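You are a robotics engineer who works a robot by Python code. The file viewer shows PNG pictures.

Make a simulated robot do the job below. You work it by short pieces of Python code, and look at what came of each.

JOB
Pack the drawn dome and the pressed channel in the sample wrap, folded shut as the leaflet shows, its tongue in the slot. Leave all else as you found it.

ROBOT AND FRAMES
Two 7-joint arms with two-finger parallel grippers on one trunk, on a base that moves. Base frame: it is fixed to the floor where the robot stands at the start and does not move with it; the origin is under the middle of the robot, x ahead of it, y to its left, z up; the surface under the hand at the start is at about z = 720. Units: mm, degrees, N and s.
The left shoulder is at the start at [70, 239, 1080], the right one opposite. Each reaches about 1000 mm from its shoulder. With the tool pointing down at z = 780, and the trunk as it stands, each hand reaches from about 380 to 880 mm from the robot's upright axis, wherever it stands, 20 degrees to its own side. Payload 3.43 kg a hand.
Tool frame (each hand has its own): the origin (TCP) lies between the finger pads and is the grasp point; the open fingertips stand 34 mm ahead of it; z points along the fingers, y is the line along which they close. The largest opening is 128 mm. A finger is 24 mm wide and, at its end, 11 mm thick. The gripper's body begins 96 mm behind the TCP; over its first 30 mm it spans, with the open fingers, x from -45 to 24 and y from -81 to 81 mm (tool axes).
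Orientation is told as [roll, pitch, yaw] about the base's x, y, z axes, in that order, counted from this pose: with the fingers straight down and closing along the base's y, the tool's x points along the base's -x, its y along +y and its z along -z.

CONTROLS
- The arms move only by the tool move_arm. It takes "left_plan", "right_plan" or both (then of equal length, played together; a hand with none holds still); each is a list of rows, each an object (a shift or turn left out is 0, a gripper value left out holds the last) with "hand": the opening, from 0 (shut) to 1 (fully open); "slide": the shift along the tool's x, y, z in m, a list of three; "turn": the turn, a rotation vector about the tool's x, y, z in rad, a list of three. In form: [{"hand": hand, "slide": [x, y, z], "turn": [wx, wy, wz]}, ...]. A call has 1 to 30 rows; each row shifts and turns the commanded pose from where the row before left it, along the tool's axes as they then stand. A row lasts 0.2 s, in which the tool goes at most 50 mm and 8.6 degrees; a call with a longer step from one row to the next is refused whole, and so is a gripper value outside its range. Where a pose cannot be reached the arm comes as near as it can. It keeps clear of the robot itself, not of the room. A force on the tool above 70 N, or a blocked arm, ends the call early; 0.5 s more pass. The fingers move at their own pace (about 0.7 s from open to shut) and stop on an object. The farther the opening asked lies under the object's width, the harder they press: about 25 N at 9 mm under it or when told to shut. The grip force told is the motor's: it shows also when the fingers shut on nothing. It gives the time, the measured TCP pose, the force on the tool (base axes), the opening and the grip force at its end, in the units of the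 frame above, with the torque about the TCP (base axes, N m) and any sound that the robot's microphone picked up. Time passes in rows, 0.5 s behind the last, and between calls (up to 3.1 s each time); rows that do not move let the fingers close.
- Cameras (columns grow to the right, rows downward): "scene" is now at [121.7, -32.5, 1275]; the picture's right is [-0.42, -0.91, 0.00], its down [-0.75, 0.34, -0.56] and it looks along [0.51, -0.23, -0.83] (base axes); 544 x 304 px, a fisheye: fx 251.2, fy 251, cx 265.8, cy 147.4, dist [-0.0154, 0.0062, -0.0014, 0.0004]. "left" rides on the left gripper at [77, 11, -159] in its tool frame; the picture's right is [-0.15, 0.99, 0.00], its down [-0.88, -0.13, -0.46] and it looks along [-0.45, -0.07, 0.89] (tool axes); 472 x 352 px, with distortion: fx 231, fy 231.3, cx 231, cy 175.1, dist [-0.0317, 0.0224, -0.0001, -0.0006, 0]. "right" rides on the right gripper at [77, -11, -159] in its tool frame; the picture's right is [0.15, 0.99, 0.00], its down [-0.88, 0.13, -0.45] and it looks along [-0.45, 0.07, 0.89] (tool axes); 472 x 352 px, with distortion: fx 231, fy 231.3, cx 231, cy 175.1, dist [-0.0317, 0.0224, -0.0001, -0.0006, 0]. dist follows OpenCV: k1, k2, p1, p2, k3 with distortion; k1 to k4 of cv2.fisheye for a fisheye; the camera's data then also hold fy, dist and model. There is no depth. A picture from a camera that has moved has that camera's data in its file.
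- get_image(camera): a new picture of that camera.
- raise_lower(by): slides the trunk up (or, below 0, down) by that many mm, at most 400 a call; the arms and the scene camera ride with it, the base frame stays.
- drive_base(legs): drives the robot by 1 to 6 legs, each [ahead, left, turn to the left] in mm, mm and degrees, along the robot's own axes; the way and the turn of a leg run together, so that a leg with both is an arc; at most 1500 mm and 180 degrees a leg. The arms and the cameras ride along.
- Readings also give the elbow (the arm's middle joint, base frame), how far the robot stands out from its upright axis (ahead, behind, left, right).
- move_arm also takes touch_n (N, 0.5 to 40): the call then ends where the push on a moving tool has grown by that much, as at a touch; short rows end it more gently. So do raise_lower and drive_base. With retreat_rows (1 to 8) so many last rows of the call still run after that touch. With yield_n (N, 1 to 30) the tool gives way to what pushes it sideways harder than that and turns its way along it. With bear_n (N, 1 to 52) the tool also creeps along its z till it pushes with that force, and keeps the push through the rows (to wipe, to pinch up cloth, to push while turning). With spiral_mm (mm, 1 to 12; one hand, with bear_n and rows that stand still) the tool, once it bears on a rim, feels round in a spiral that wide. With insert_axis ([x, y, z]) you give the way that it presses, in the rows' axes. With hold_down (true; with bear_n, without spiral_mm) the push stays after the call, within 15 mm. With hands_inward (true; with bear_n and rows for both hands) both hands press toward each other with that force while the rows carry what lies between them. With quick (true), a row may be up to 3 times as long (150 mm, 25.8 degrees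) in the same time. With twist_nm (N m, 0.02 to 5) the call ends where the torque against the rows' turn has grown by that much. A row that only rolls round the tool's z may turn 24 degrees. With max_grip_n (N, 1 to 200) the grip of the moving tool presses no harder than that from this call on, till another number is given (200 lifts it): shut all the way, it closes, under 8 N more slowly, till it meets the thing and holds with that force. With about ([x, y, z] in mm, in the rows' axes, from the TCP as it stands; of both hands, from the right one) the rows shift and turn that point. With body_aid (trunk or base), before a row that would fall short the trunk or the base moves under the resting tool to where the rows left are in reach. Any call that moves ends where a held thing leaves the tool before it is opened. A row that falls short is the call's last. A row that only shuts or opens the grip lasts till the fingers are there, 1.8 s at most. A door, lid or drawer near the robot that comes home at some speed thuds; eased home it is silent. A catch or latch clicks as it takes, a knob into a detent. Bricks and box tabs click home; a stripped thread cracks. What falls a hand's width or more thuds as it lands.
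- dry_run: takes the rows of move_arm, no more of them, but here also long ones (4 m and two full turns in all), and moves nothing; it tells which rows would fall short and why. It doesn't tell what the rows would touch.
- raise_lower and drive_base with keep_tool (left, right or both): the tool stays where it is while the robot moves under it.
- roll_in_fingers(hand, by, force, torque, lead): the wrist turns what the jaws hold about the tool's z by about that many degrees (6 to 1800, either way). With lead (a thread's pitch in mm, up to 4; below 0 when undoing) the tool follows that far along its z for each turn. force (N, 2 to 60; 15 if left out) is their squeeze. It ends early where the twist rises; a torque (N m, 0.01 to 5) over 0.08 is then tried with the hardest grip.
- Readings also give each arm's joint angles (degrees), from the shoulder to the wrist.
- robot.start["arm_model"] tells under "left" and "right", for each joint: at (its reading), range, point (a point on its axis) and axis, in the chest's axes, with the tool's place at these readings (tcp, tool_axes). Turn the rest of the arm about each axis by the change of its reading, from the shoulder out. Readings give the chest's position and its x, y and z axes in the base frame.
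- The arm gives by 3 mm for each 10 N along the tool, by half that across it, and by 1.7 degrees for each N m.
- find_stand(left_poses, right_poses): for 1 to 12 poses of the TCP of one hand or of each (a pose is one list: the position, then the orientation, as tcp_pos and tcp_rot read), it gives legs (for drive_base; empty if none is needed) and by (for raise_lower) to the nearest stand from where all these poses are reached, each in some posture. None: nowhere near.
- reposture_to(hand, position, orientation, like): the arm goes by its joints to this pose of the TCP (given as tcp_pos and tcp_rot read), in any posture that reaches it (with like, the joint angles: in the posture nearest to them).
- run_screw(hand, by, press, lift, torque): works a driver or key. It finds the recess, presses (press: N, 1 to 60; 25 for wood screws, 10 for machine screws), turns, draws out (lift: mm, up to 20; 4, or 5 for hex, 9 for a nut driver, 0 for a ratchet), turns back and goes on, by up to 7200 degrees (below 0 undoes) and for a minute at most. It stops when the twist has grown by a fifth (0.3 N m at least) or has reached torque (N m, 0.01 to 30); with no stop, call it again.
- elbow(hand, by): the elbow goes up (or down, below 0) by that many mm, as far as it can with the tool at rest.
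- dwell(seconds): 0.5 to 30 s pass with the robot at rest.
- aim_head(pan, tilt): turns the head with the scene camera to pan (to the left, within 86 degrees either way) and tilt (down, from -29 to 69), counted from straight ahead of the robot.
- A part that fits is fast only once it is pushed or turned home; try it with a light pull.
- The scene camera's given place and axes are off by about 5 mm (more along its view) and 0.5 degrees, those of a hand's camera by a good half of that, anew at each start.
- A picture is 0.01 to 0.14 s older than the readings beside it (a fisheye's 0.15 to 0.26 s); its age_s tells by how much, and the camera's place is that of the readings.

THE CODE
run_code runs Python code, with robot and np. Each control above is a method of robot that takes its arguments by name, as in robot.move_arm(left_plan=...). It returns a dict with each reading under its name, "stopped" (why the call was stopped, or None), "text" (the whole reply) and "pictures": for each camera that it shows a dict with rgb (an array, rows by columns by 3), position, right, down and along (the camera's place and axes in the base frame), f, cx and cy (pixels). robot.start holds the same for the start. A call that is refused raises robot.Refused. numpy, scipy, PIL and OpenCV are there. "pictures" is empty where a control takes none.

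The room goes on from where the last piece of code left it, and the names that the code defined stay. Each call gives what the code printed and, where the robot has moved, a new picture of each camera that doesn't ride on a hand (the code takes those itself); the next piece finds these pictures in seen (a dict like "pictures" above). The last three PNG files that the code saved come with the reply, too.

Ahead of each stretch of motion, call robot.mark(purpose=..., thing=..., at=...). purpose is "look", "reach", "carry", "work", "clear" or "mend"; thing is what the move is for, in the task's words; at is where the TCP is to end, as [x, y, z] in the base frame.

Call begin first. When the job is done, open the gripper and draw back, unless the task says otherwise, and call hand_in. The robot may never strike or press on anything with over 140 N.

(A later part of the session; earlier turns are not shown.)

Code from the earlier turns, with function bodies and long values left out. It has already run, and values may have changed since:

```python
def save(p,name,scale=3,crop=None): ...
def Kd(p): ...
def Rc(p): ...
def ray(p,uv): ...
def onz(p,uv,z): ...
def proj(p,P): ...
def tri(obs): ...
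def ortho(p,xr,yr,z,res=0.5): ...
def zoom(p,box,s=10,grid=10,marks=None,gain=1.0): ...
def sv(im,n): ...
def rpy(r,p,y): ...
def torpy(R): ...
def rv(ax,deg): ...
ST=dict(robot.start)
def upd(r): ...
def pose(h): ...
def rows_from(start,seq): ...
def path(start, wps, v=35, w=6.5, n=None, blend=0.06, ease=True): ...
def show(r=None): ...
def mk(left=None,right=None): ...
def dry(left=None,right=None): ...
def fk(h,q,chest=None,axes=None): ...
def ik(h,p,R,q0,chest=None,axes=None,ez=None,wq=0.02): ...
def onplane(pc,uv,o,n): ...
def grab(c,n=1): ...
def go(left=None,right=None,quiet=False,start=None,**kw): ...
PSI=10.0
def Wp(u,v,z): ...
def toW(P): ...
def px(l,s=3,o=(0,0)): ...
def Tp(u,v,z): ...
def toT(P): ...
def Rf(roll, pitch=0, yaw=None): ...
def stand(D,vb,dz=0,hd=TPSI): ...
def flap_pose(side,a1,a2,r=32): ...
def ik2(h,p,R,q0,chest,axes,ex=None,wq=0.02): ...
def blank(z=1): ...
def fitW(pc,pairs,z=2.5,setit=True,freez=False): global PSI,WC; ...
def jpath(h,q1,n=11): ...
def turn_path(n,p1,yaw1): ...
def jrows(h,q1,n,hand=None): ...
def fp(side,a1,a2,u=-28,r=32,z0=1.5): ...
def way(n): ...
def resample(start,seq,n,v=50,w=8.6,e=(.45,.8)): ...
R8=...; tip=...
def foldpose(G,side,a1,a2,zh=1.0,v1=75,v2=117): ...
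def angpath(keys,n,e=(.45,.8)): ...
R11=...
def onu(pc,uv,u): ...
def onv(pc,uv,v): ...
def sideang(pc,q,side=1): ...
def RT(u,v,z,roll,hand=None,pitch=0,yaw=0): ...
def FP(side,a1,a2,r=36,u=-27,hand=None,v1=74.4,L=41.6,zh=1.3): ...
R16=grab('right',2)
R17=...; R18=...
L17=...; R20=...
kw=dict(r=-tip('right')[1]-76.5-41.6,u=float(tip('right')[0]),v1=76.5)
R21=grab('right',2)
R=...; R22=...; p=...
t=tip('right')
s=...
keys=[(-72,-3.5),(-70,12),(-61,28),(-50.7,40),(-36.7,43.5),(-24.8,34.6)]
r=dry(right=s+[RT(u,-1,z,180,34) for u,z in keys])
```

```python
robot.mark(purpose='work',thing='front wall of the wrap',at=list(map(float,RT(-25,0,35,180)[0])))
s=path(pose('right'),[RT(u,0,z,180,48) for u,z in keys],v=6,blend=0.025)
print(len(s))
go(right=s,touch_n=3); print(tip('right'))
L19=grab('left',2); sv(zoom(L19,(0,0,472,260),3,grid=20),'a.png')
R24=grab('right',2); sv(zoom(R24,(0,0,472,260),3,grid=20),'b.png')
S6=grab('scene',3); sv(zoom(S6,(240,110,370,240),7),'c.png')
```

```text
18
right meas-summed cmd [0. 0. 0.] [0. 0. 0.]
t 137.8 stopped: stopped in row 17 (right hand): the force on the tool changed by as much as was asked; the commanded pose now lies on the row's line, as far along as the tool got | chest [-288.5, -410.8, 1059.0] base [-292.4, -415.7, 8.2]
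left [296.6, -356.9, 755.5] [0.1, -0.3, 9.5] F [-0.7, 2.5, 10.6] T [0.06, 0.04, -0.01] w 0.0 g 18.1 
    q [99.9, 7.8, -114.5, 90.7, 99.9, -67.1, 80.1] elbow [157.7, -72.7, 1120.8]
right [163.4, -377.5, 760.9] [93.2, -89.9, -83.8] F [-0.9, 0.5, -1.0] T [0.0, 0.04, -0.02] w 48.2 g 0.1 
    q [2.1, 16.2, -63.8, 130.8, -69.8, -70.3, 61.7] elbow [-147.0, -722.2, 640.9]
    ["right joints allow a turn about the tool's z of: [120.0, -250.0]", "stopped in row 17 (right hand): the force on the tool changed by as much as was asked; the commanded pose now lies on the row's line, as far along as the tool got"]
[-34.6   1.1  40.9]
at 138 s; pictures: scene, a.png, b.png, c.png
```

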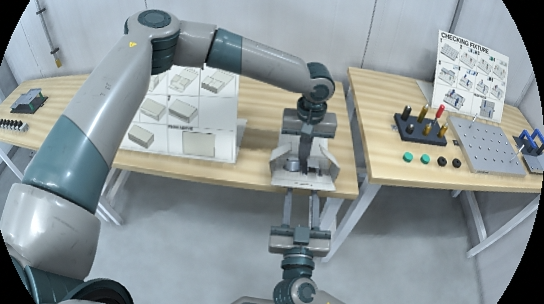

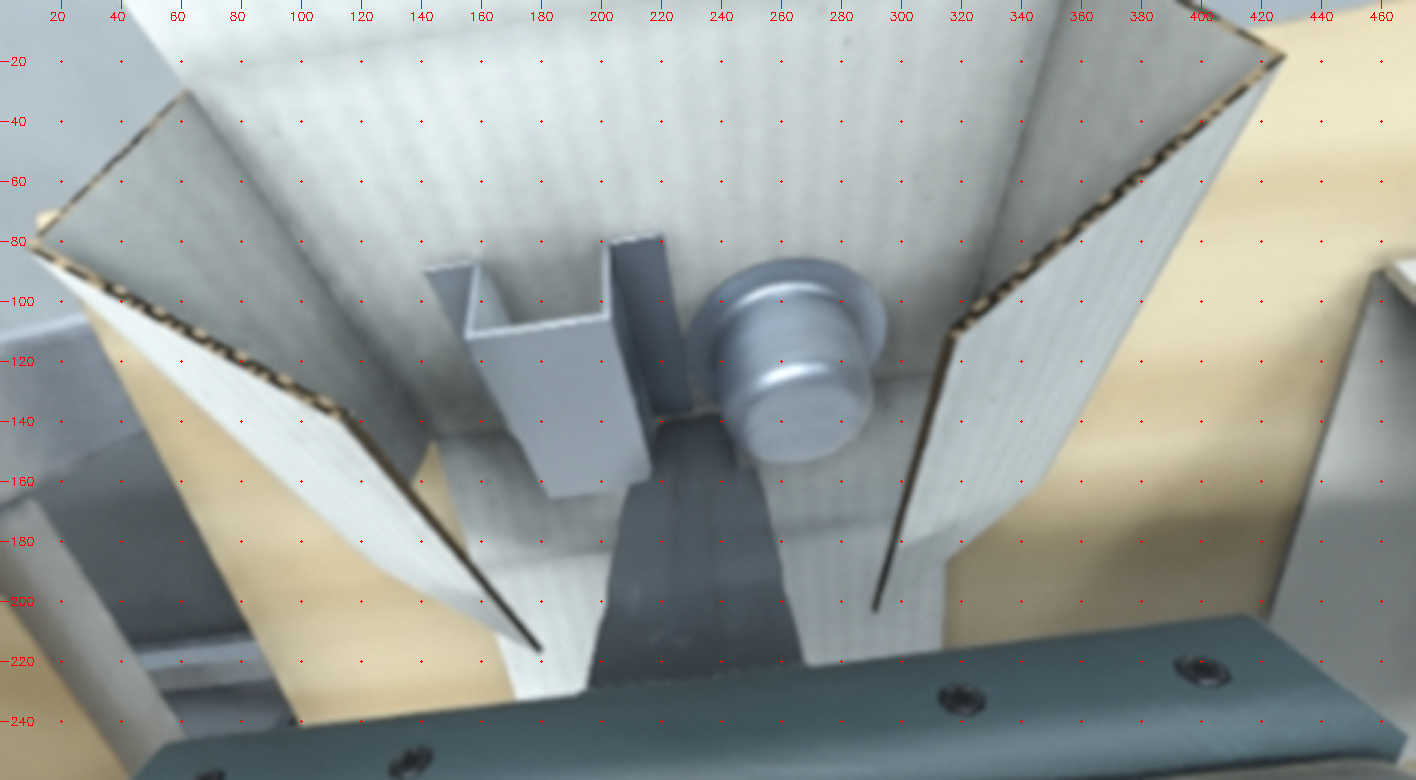

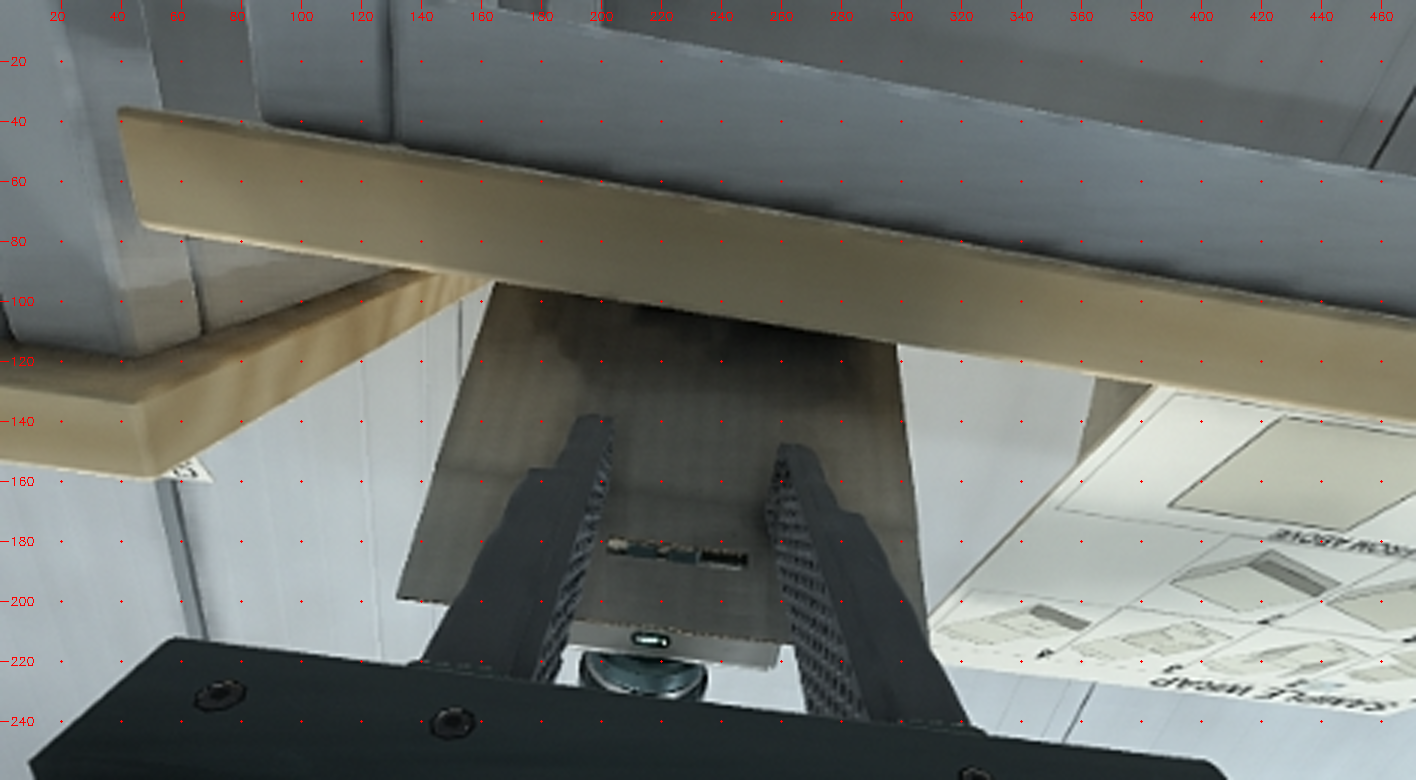

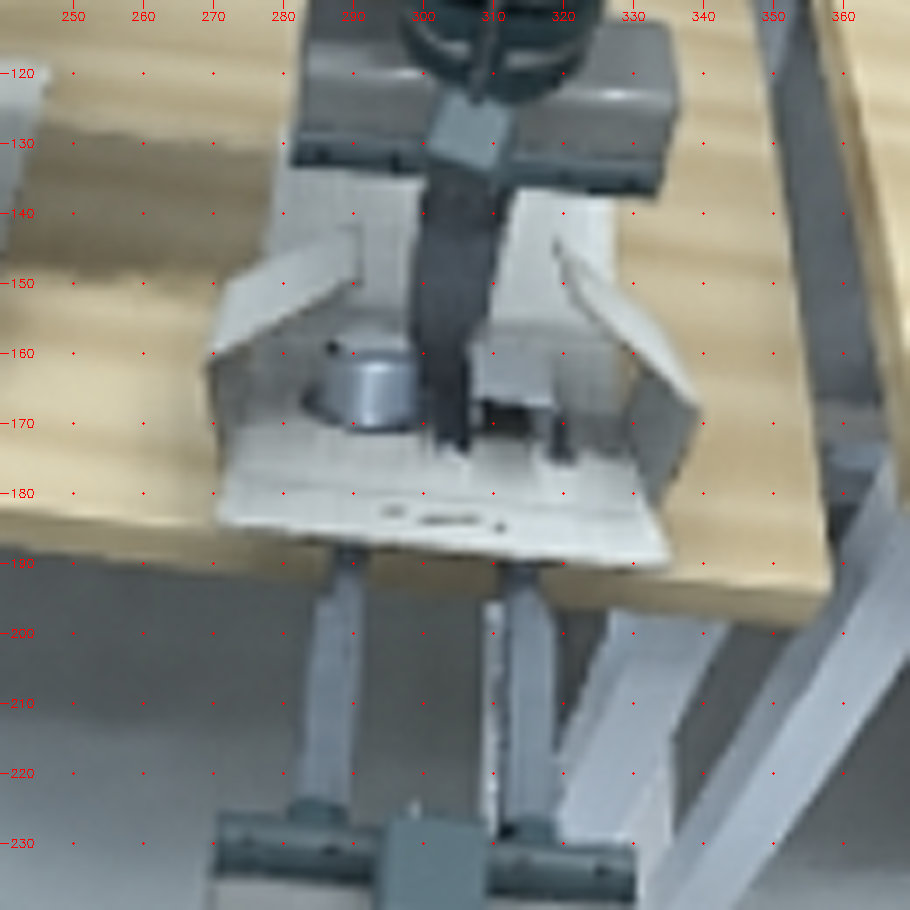

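```python
print('front wall tip',onv(R24,px((397,598)),-75.5),'crease',onv(R24,px((436,462)),-75.5),onv(L19,px((187,90)),-75))
robot.mark(purpose='mend',thing='sample wrap (lower the floor)',at=list(map(float,RT(-70,0,-16,180)[0])))
s=path(pose('right'),[RT(-56,0,15,180,48),RT(-70,0,-16,180,48)],v=7,blend=0.05)
go(right=s+[s[-1]]); print(tip('right'))
L20=grab('left',2); sv(zoom(L20,(0,0,472,260),3,grid=20,marks=blank(3)),'a.png')
R25=grab('right',2); sv(zoom(R25,(0,0,472,260),3,grid=20,marks=blank(1.5)),'b.png')
S6=grab('scene',3); sv(zoom(S6,(240,110,370,240),7),'c.png')
```

```text
front wall tip [-70.9 -75.5  78.3] crease [-35.9 -75.5  52.6] [-33.8 -75.   53.6]
right meas-summed cmd [0.  0.4 1.5] [ 0.2 -0.  -0.2]
t 140.6 stopped: None | chest [-288.7, -410.9, 1058.9] base [-292.4, -415.7, 8.2]
left [296.5, -356.9, 755.5] [0.1, -0.4, 9.5] F [0.6, 2.7, 10.7] T [0.05, 0.02, -0.01] w 0.0 g 18.3 
    q [99.9, 7.8, -114.5, 90.7, 99.9, -67.1, 80.1] elbow [157.7, -72.7, 1120.8]
right [128.7, -383.7, 705.5] [112.2, -89.8, -103.2] F [-0.8, -0.9, 0.3] T [0.01, -0.01, -0.03] w 48.2 g 0.1 
    q [-2.9, 18.6, -66.5, 124.4, -79.1, -69.1, 73.0] elbow [-179.7, -746.6, 643.1]
    ["right joints allow a turn about the tool's z of: [100.0, -250.0]"]
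[-69.9   0.3 -14.5]
at 141 s; pictures: scene, a.png, b.png, c.png
```

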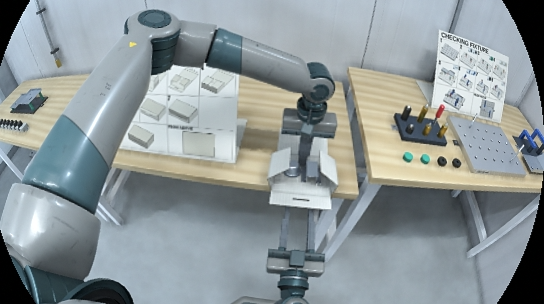

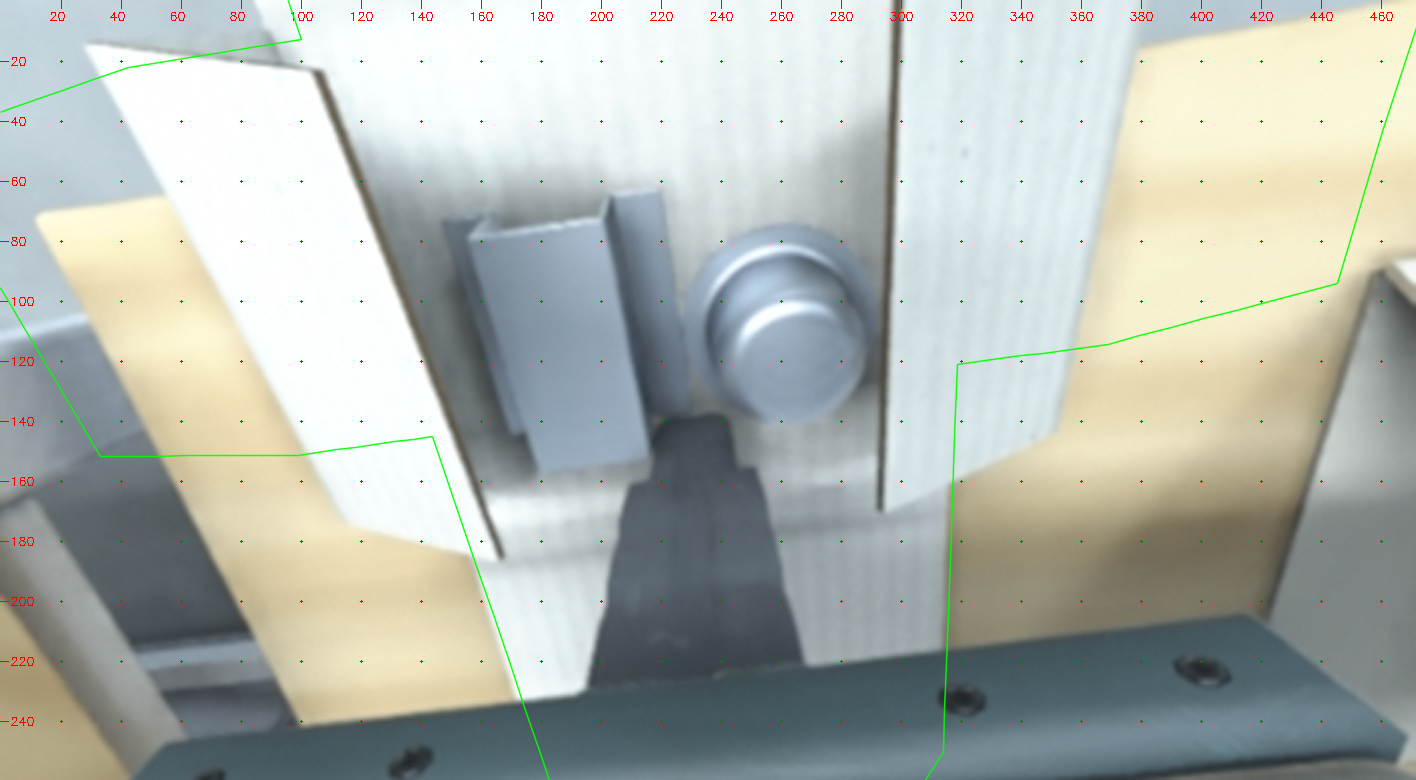

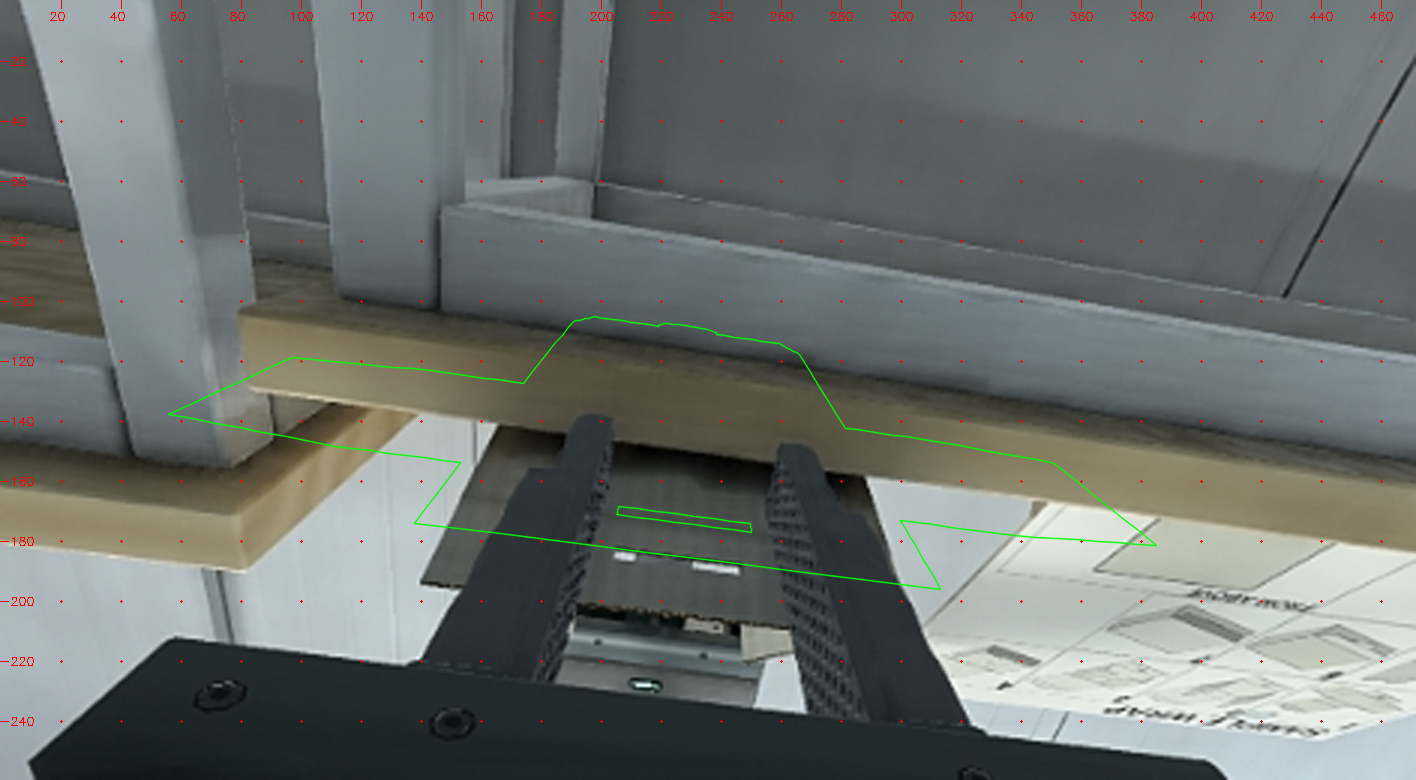

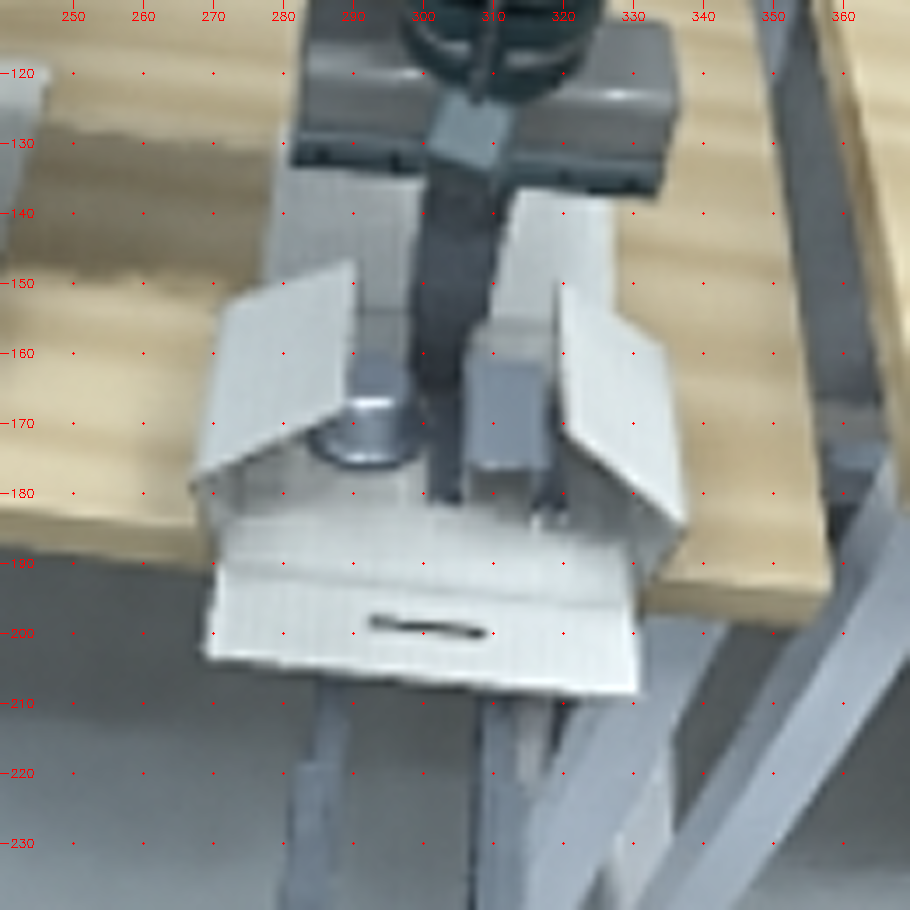

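```python
print('front wall tip',onv(R25,px((421,582)),-75.5))
def LT(u,v,z,hand=None,pitch=0,yaw=0):
    R=rpy(0,pitch,PSI+yaw); return (Wp(u,v,z)-R[:,2]*34,R,hand)
robot.mark(purpose='mend',thing='dome and channel (back onto the floor of the wrap)',at=list(map(float,LT(54,2.5,9)[0])))
s=[LT(67,1,5,0),LT(69,2,10,0),LT(69,2.5,11,42,yaw=2),LT(69,2.5,11,42,yaw=3),LT(69,2.5,11,42,yaw=3)]
go(left=s); print(tip('left'))
L21=grab('left',2); sv(zoom(L21,(0,0,472,260),3,grid=20,marks=blank(3)),'a.png')
R26=grab('right',2); sv(zoom(R26,(0,0,472,260),3,grid=20,marks=blank(1.5)),'b.png')
S6=grab('scene',3); sv(zoom(S6,(240,100,370,230),7,marks=blank(1.5)),'c.png')
```

```text
front wall tip [-88.1 -75.5  24.2]
left meas-summed cmd [ 0.2 -0.3 -3.1] [-0.1 -0.2 -0.1]
t 141.8 stopped: None | chest [-287.9, -409.5, 1058.4] base [-292.4, -415.7, 8.2]
left [299.2, -354.7, 761.7] [0.0, 0.2, 12.0] F [0.5, -0.2, 0.3] T [0.0, 0.06, 0.02] w 42.5 g 0.1 
    q [100.1, 8.2, -114.0, 90.4, 100.8, -67.8, 81.8] elbow [156.5, -72.8, 1123.1]
right [129.0, -383.9, 705.4] [92.1, -89.8, -83.1] F [0.0, 0.4, 0.3] T [0.0, -0.01, 0.04] w 48.2 g 0.1 
    q [-3.0, 18.6, -66.5, 124.5, -79.1, -69.2, 72.9] elbow [-179.7, -746.6, 643.1]
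    ["left joints allow a turn about the tool's z of: [250.0, -110.0]"]
[68.9  1.9  7.7]
at 142 s; pictures: scene, a.png, b.png, c.png
```

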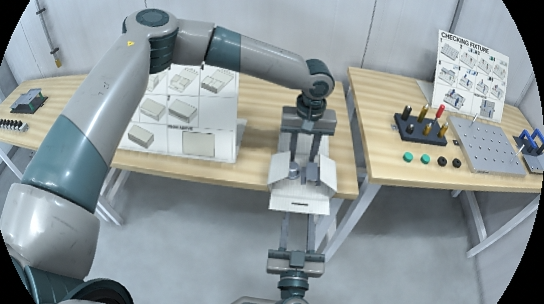

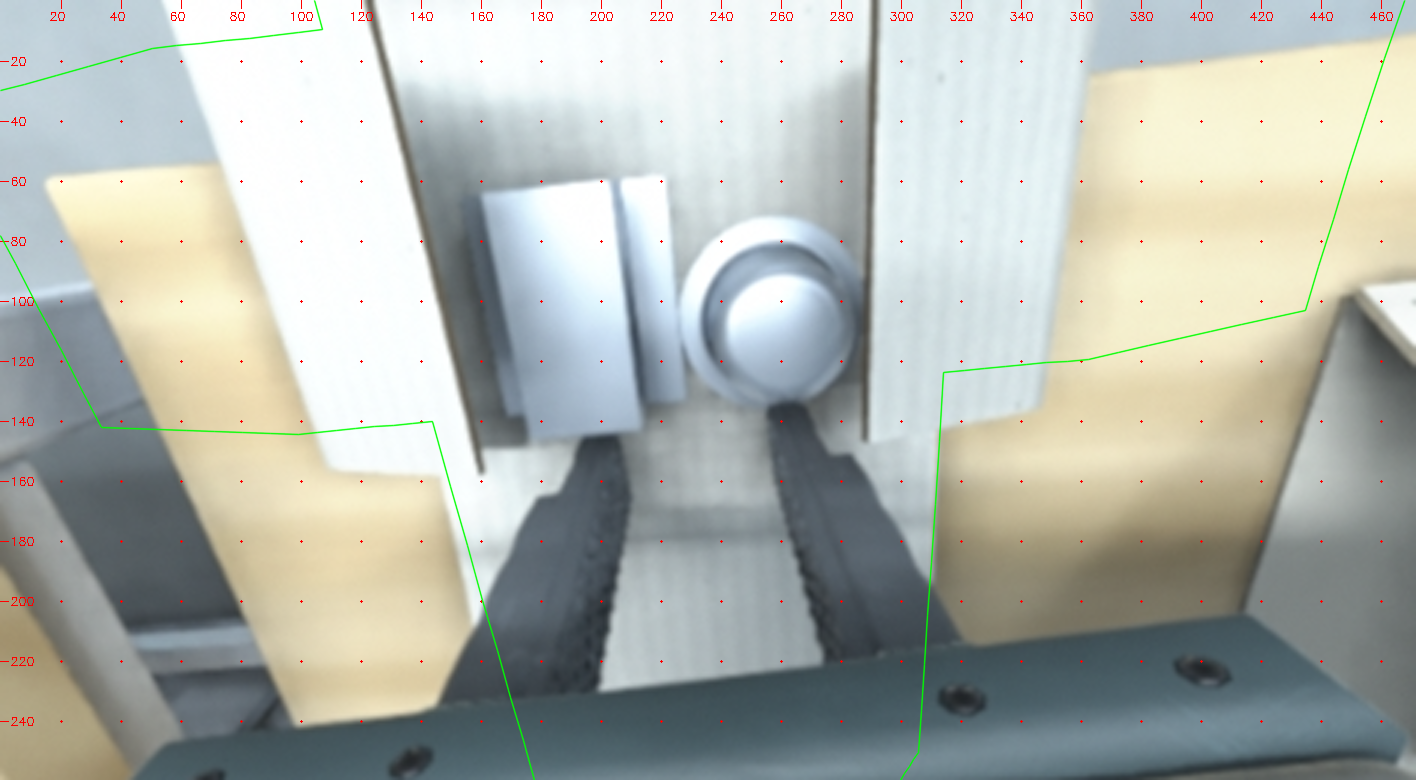

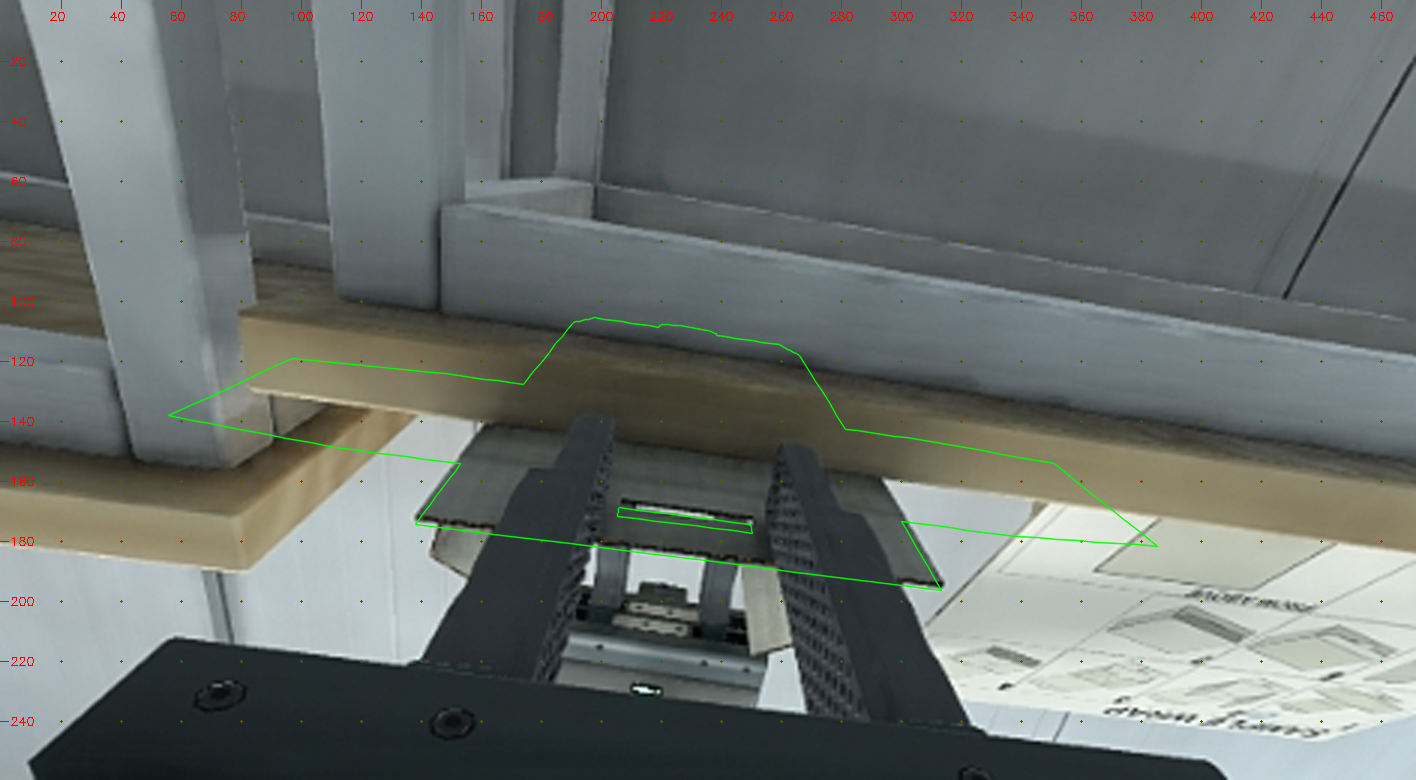

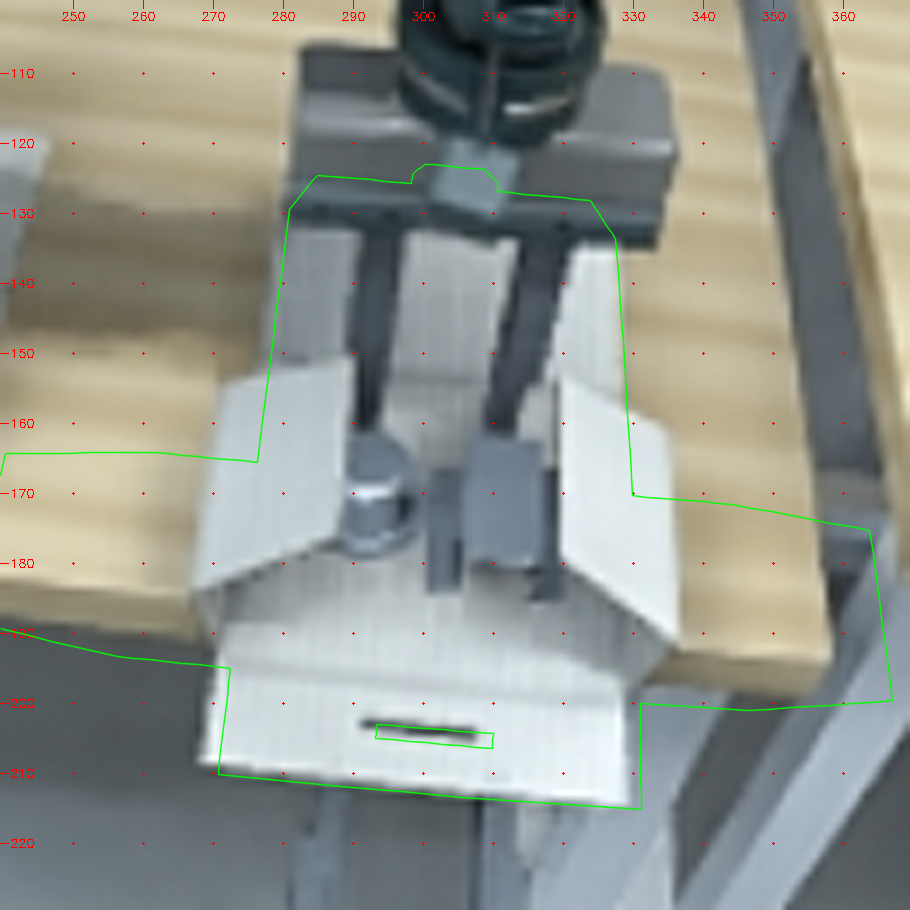

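```python
print('chan',toW(onz(L21,px([(483,194),(612,180),(641,430),(528,441)]),746.5)),'dome',toW(onz(L21,px([(773,215),(679,315)]),723)))
s=path(pose('left'),[LT(53.5,2.5,9,42,yaw=6)],v=5)
go(left=s+[s[-1]],quiet=True); print(tip('left'),ST['left_force'])
robot.mark(purpose='reach',thing='pressed channel (to hold the wrap down)',at=list(map(float,LT(14,-20,26)[0])))
s=path(pose('left'),[LT(59,0,22,42,yaw=3),LT(52,-5,42,0),LT(14,-19,42,0),LT(14,-20,33,0)],v=10,blend=0.03)
go(left=s+[s[-1]]); print(tip('left'))
L22=grab('left',2); sv(zoom(L22,(0,0,472,260),3,grid=20,marks=blank(3)),'a.png')
S7=grab('scene',3); sv(zoom(S7,(240,100,370,230),7,marks=blank(1.5)),'c.png')
```

```text
chan [[ -9.8 -39.2  26.5]
 [ -9.7  -9.5  26.5]
 [ 49.8 -10.8  26.5]
 [ 49.9 -41.1  26.5]] dome [[ 2.4 28.7  3. ]
 [25.5  1.4  3. ]]
[53.3  3.1  8.6] [0.2, 0.6, 0.1]
left meas-summed cmd [-1.1 -0.1 -4.1] [-0.2 -0.3  0. ]
t 146.1 stopped: None | chest [-288.4, -410.7, 1058.0] base [-292.4, -415.7, 8.2]
left [247.4, -385.7, 786.4] [0.0, -0.2, 9.3] F [-0.2, 0.2, -0.3] T [-0.01, -0.01, 0.01] w 0.1 g 12.7 
    q [103.5, 6.8, -112.5, 99.4, 100.4, -67.6, 89.1] elbow [157.7, -81.9, 1144.6]
right [129.1, -383.9, 705.2] [91.2, -89.8, -82.1] F [-0.7, 0.0, -0.5] T [-0.01, -0.03, -0.02] w 48.2 g 0.0 
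    q [-2.9, 18.6, -66.5, 124.6, -79.1, -69.2, 72.8] elbow [-179.7, -746.6, 643.1]
    ["left joints allow a turn about the tool's z of: [260.0, -110.0]"]
[ 13.1 -20.5  32.4]
at 146 s; pictures: scene, a.png, c.png
```

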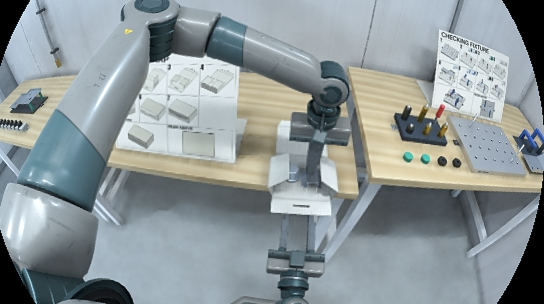

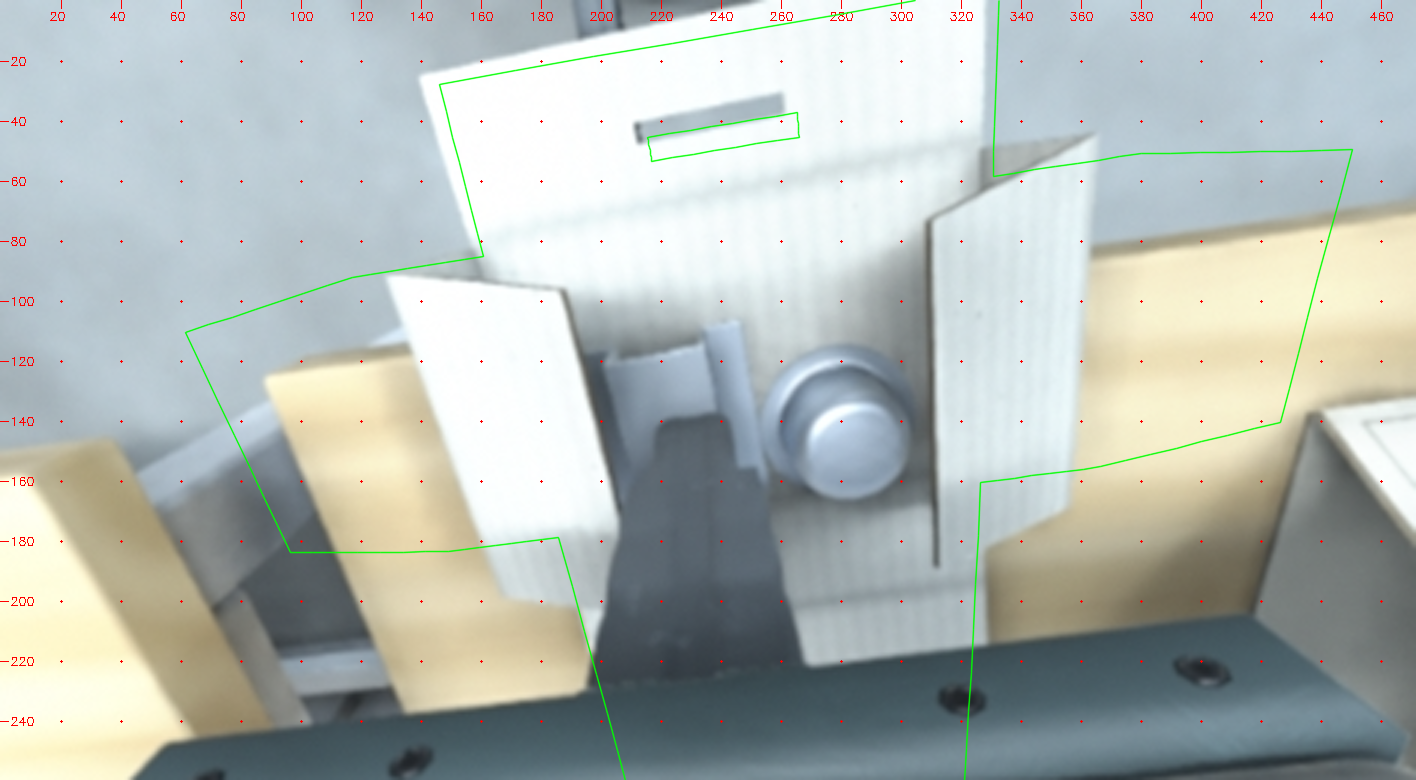

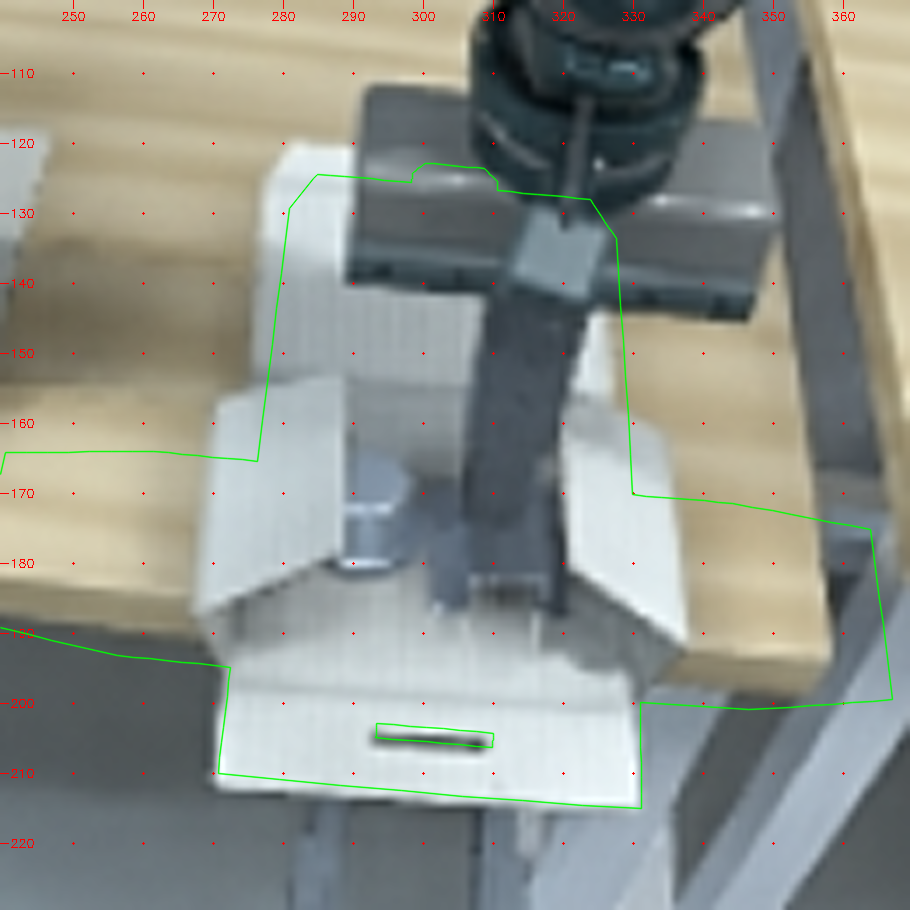

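```python
prs=list(zip(px([(419,75),(634,123),(783,92),(785,113),(637,144),(981,150)]),[(-92.8,-75.5),(-72.2,-21),(-72.2,21),(-66.2,21),(-66.2,-21),(-48.5,75)]))
fitW(L22,prs,z=2.5)
print('chan top front',toW(onz(L22,px([(606,362),(704,345)]),746.5)),'flange',toW(onz(L22,px([(739,320)]),723)),'dome',toW(onz(L22,px([(842,344),(763,424)]),723)))
print('crease f',toW(onz(L22,px([(520,233),(940,150)]),722.5)),'b',toW(onz(L22,px([(800,508),(920,493)]),722.5)))
print('table edge',toW(onz(L22,px([(266,378),(410,356),(1100,258),(1410,212)]),721)))
print('flaps',onu(L22,px((565,288)),-40.5),onu(L22,px((928,220)),-40.5),onu(L22,px((386,276)),-48.5),onu(L22,px((1099,133)),-48.5))
print(tip('left'),tip('right'))
sv(zoom(L22,(170,90,340,230),7,marks=blank(2.5)),'a.png')
```

```text
fit [ 226.6 -369.6   10.8] res 0.8600818586795995 T [13.   6.9  0. ]
chan top front [[-12.9 -39.7  26.5]
 [-12.8 -11.2  26.5]] flange [[-13.3   0.2   3. ]] dome [[-0.4 31.4  3. ]
 [21.8  3.1  3. ]]
crease f [[-49.6 -60.2   2.5]
 [-50.4  63.4   2.5]] b [[55.3 12.1  2.5]
 [56.7 54.5  2.5]]
table edge [[ -21.6 -155.8    1. ]
 [ -20.1 -106.2    1. ]
 [ -12.7  111.7    1. ]
 [  -9.7  200.3    1. ]]
flaps [-40.5 -35.7  77. ] [-40.5  38.5  74.3] [-48.5 -76.2  65. ] [-48.5  92.2  33. ]
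[ 17.5 -19.7  32.4] [-64.5   3.2 -14.8]
at 146 s; pictures: a.png
```

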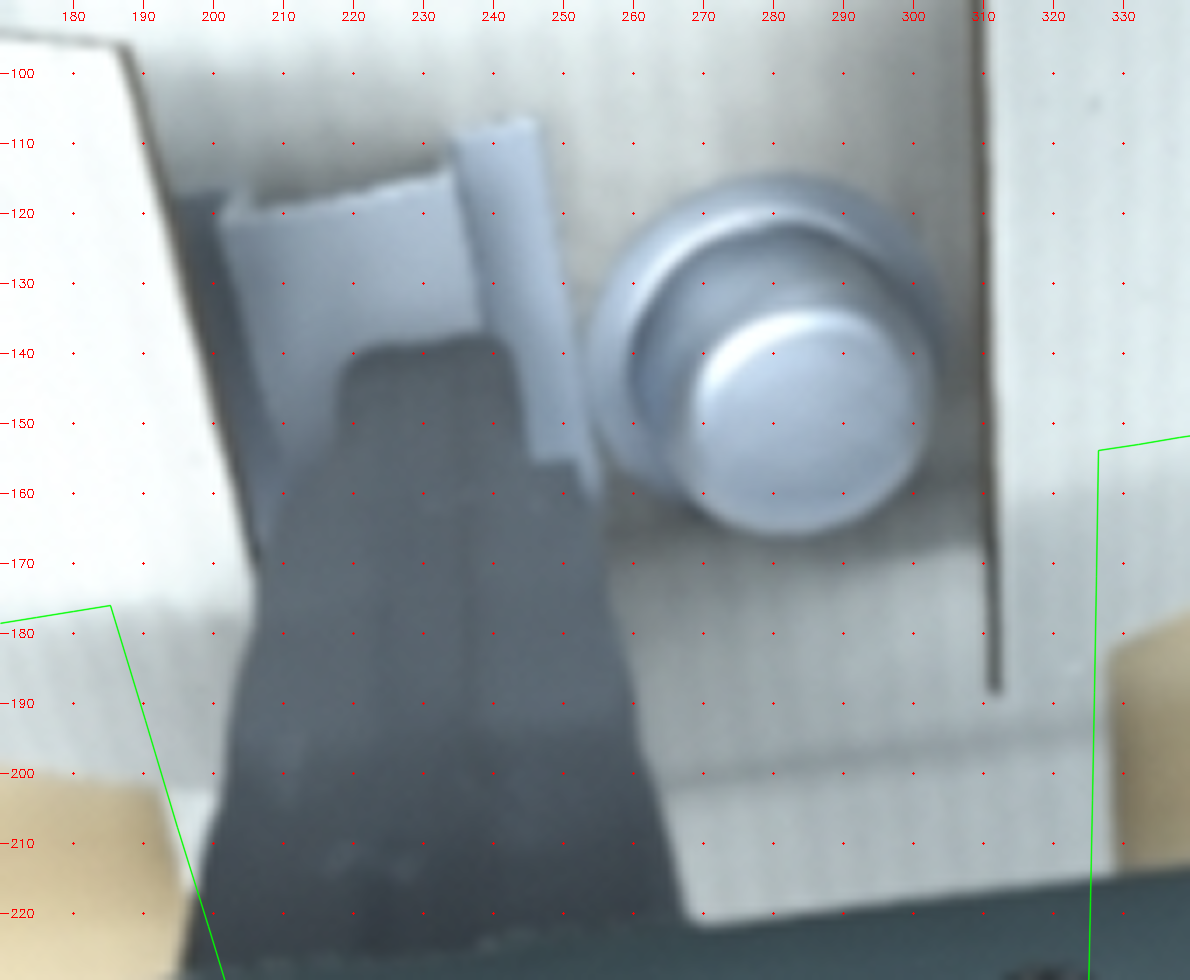

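```python
robot.mark(purpose='work',thing='sample wrap (hold down)',at=list(map(float,LT(17,-21,26)[0])))
go(left=[LT(17,-21,30,0)]*3,bear_n=11,hold_down=True,quiet=True); print(tip('left'),ST['left_force'])
robot.mark(purpose='work',thing='front wall of the wrap',at=list(map(float,RT(-25,0,35,180)[0])))
s=path(pose('right'),[RT(u,0,z,180,48) for u,z in [(-74,-10),(-76,0),(-72,14),(-63,27),(-54,38)]],v=7,blend=0.025)
go(right=s,touch_n=5); print(tip('right'))
L23=grab('left',2); sv(zoom(L23,(0,0,472,260),3,grid=20,marks=blank(2.5)),'a.png')
R27=grab('right',2); sv(zoom(R27,(0,0,472,260),3,grid=20),'b.png')
```

```text
[ 17.6 -21.   26.9] [-0.8, 1.4, 15.7]
right meas-summed cmd [ 0.4 -0.1  0.8] [-0.2 -0.  -0.1]
t 150.1 stopped: None | chest [-288.6, -411.3, 1058.7] base [-292.4, -415.7, 8.2]
left [248.1, -387.2, 780.9] [0.0, -0.1, 11.1] F [-0.4, 1.9, 9.8] T [0.07, 0.08, -0.04] w 0.1 g 12.2 
    q [102.8, 6.5, -112.8, 99.1, 99.9, -67.4, 90.8] elbow [156.4, -87.2, 1139.5]
right [141.0, -386.4, 757.2] [-82.3, -89.7, 92.9] F [-1.6, -0.1, -1.4] T [-0.07, 0.06, 0.04] w 48.2 g 0.0 
    q [-0.4, 18.3, -65.4, 132.6, -72.0, -69.7, 62.3] elbow [-161.1, -737.6, 642.7]
    ["right joints allow a turn about the tool's z of: [120.0, -250.0]"]
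[-53.3  -0.6  37.2]
at 150 s; pictures: scene, a.png, b.png
```

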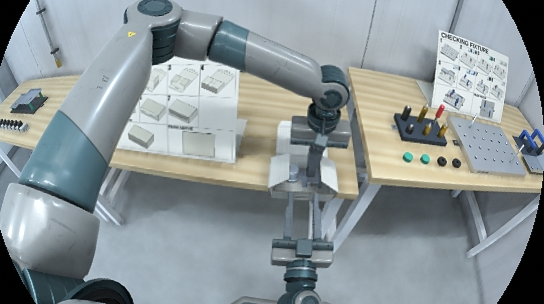

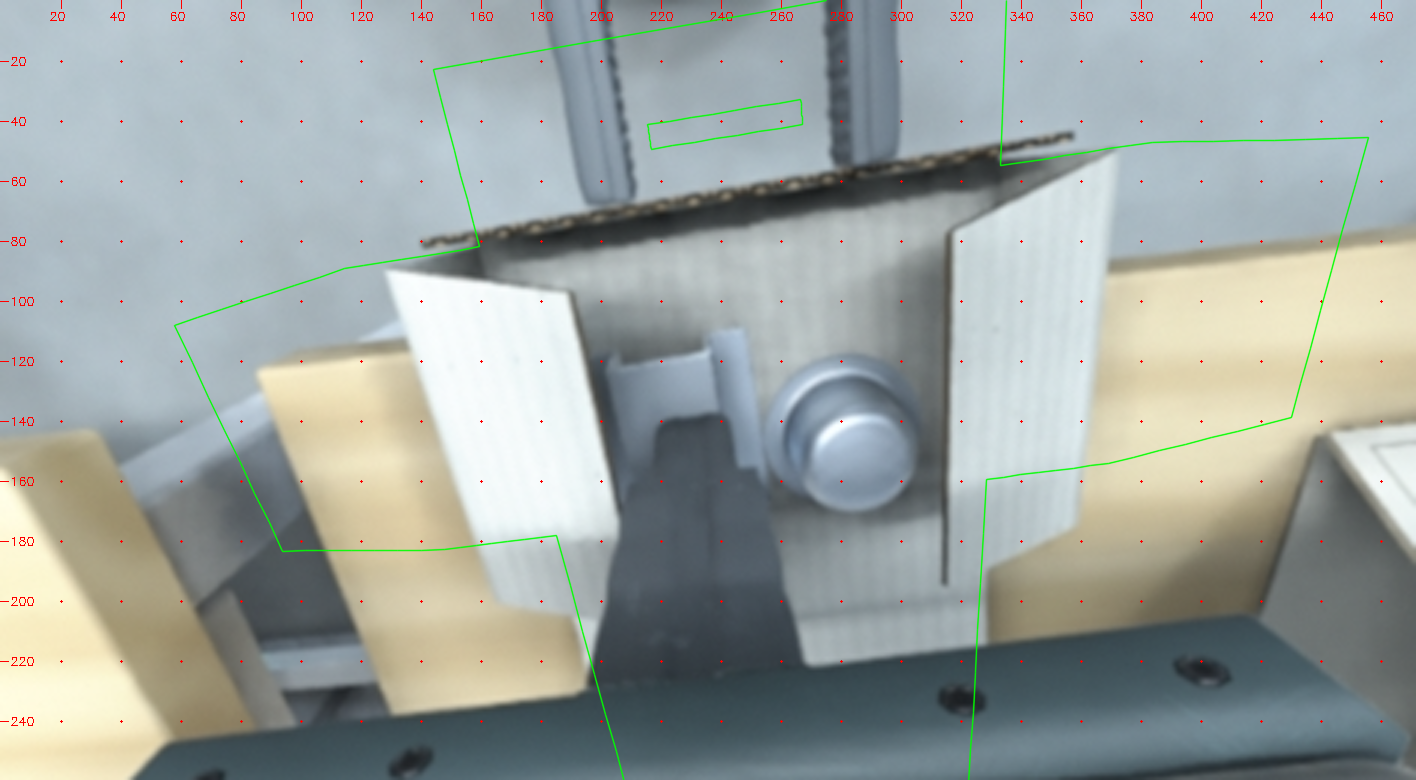

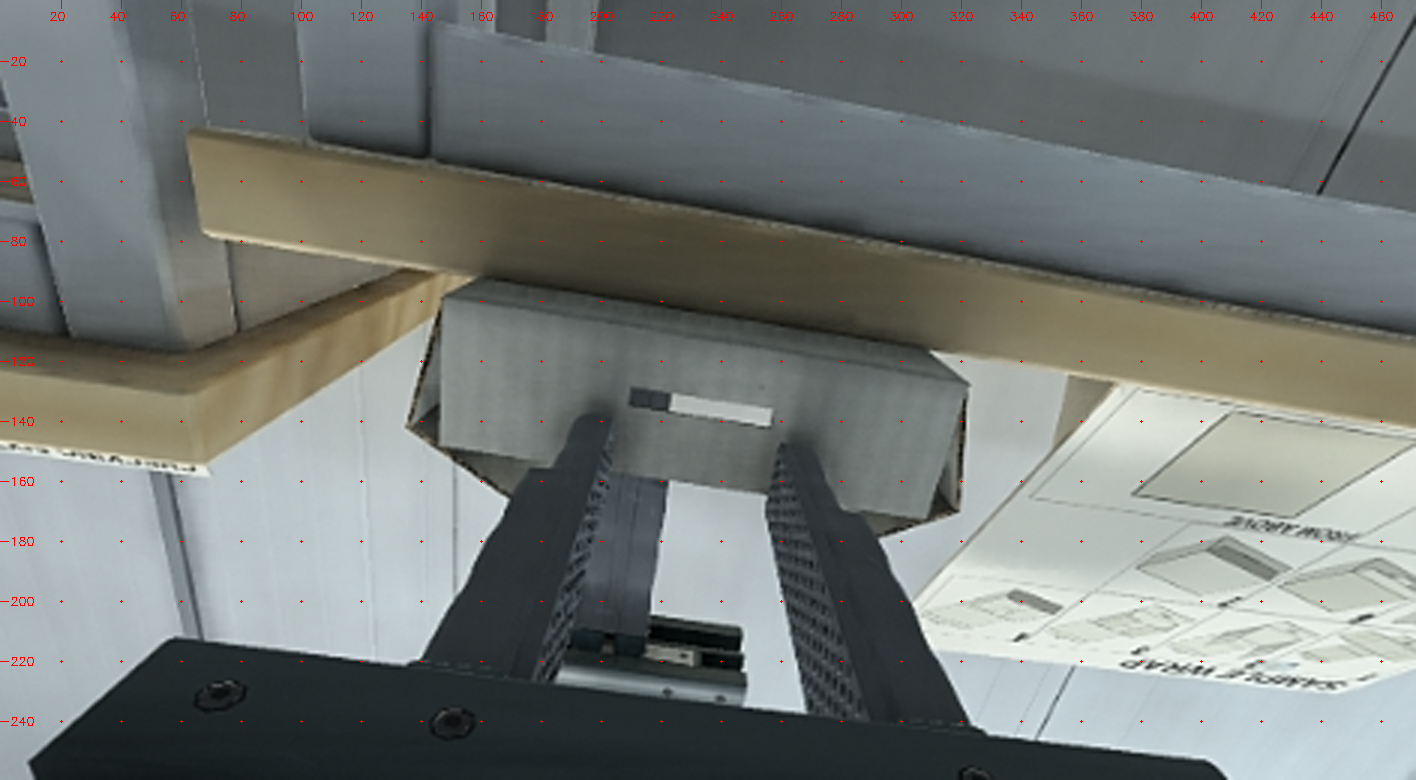

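```python
s=path(pose('right'),[RT(u,0,z,180,48) for u,z in [(-48,43),(-36.7,43.5),(-29.3,39.2),(-23.3,32.6)]],v=4,blend=0.03)
go(right=s,touch_n=6); print(tip('right'))
L24=grab('left',2); sv(zoom(L24,(0,0,472,260),3,grid=20,marks=blank(2.5)),'a.png')
R28=grab('right',2); sv(zoom(R28,(0,0,472,260),3,grid=20),'b.png')
```

```text
right meas-summed cmd [0. 0. 0.] [0. 0. 0.]
t 152.3 stopped: stopped in row 9 (right hand): the force on the tool changed by as much as was asked; the commanded pose now lies on the row's line, as far along as the tool got | chest [-288.3, -411.3, 1058.7] base [-292.4, -415.7, 8.2]
left [248.8, -386.4, 780.9] [-0.2, -0.3, 11.0] F [1.8, -0.8, 10.8] T [0.0, 0.0, -0.06] w 0.1 g 12.6 
    q [102.8, 6.5, -112.8, 99.1, 99.6, -67.3, 90.8] elbow [156.4, -87.2, 1139.5]
right [157.8, -383.3, 763.5] [54.6, -89.7, -44.0] F [-2.3, 1.5, 0.9] T [0.02, 0.01, -0.04] w 48.0 g 0.2 
    q [1.2, 17.3, -63.7, 132.3, -69.2, -69.3, 61.3] elbow [-153.2, -733.3, 640.5]
    ["right joints allow a turn about the tool's z of: [120.0, -250.0]", "stopped in row 9 (right hand): the force on the tool changed by as much as was asked; the commanded pose now lies on the row's line, as far along as the tool got"]
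[-36.2  -0.7  43.4]
at 152 s; pictures: scene, a.png, b.png
```

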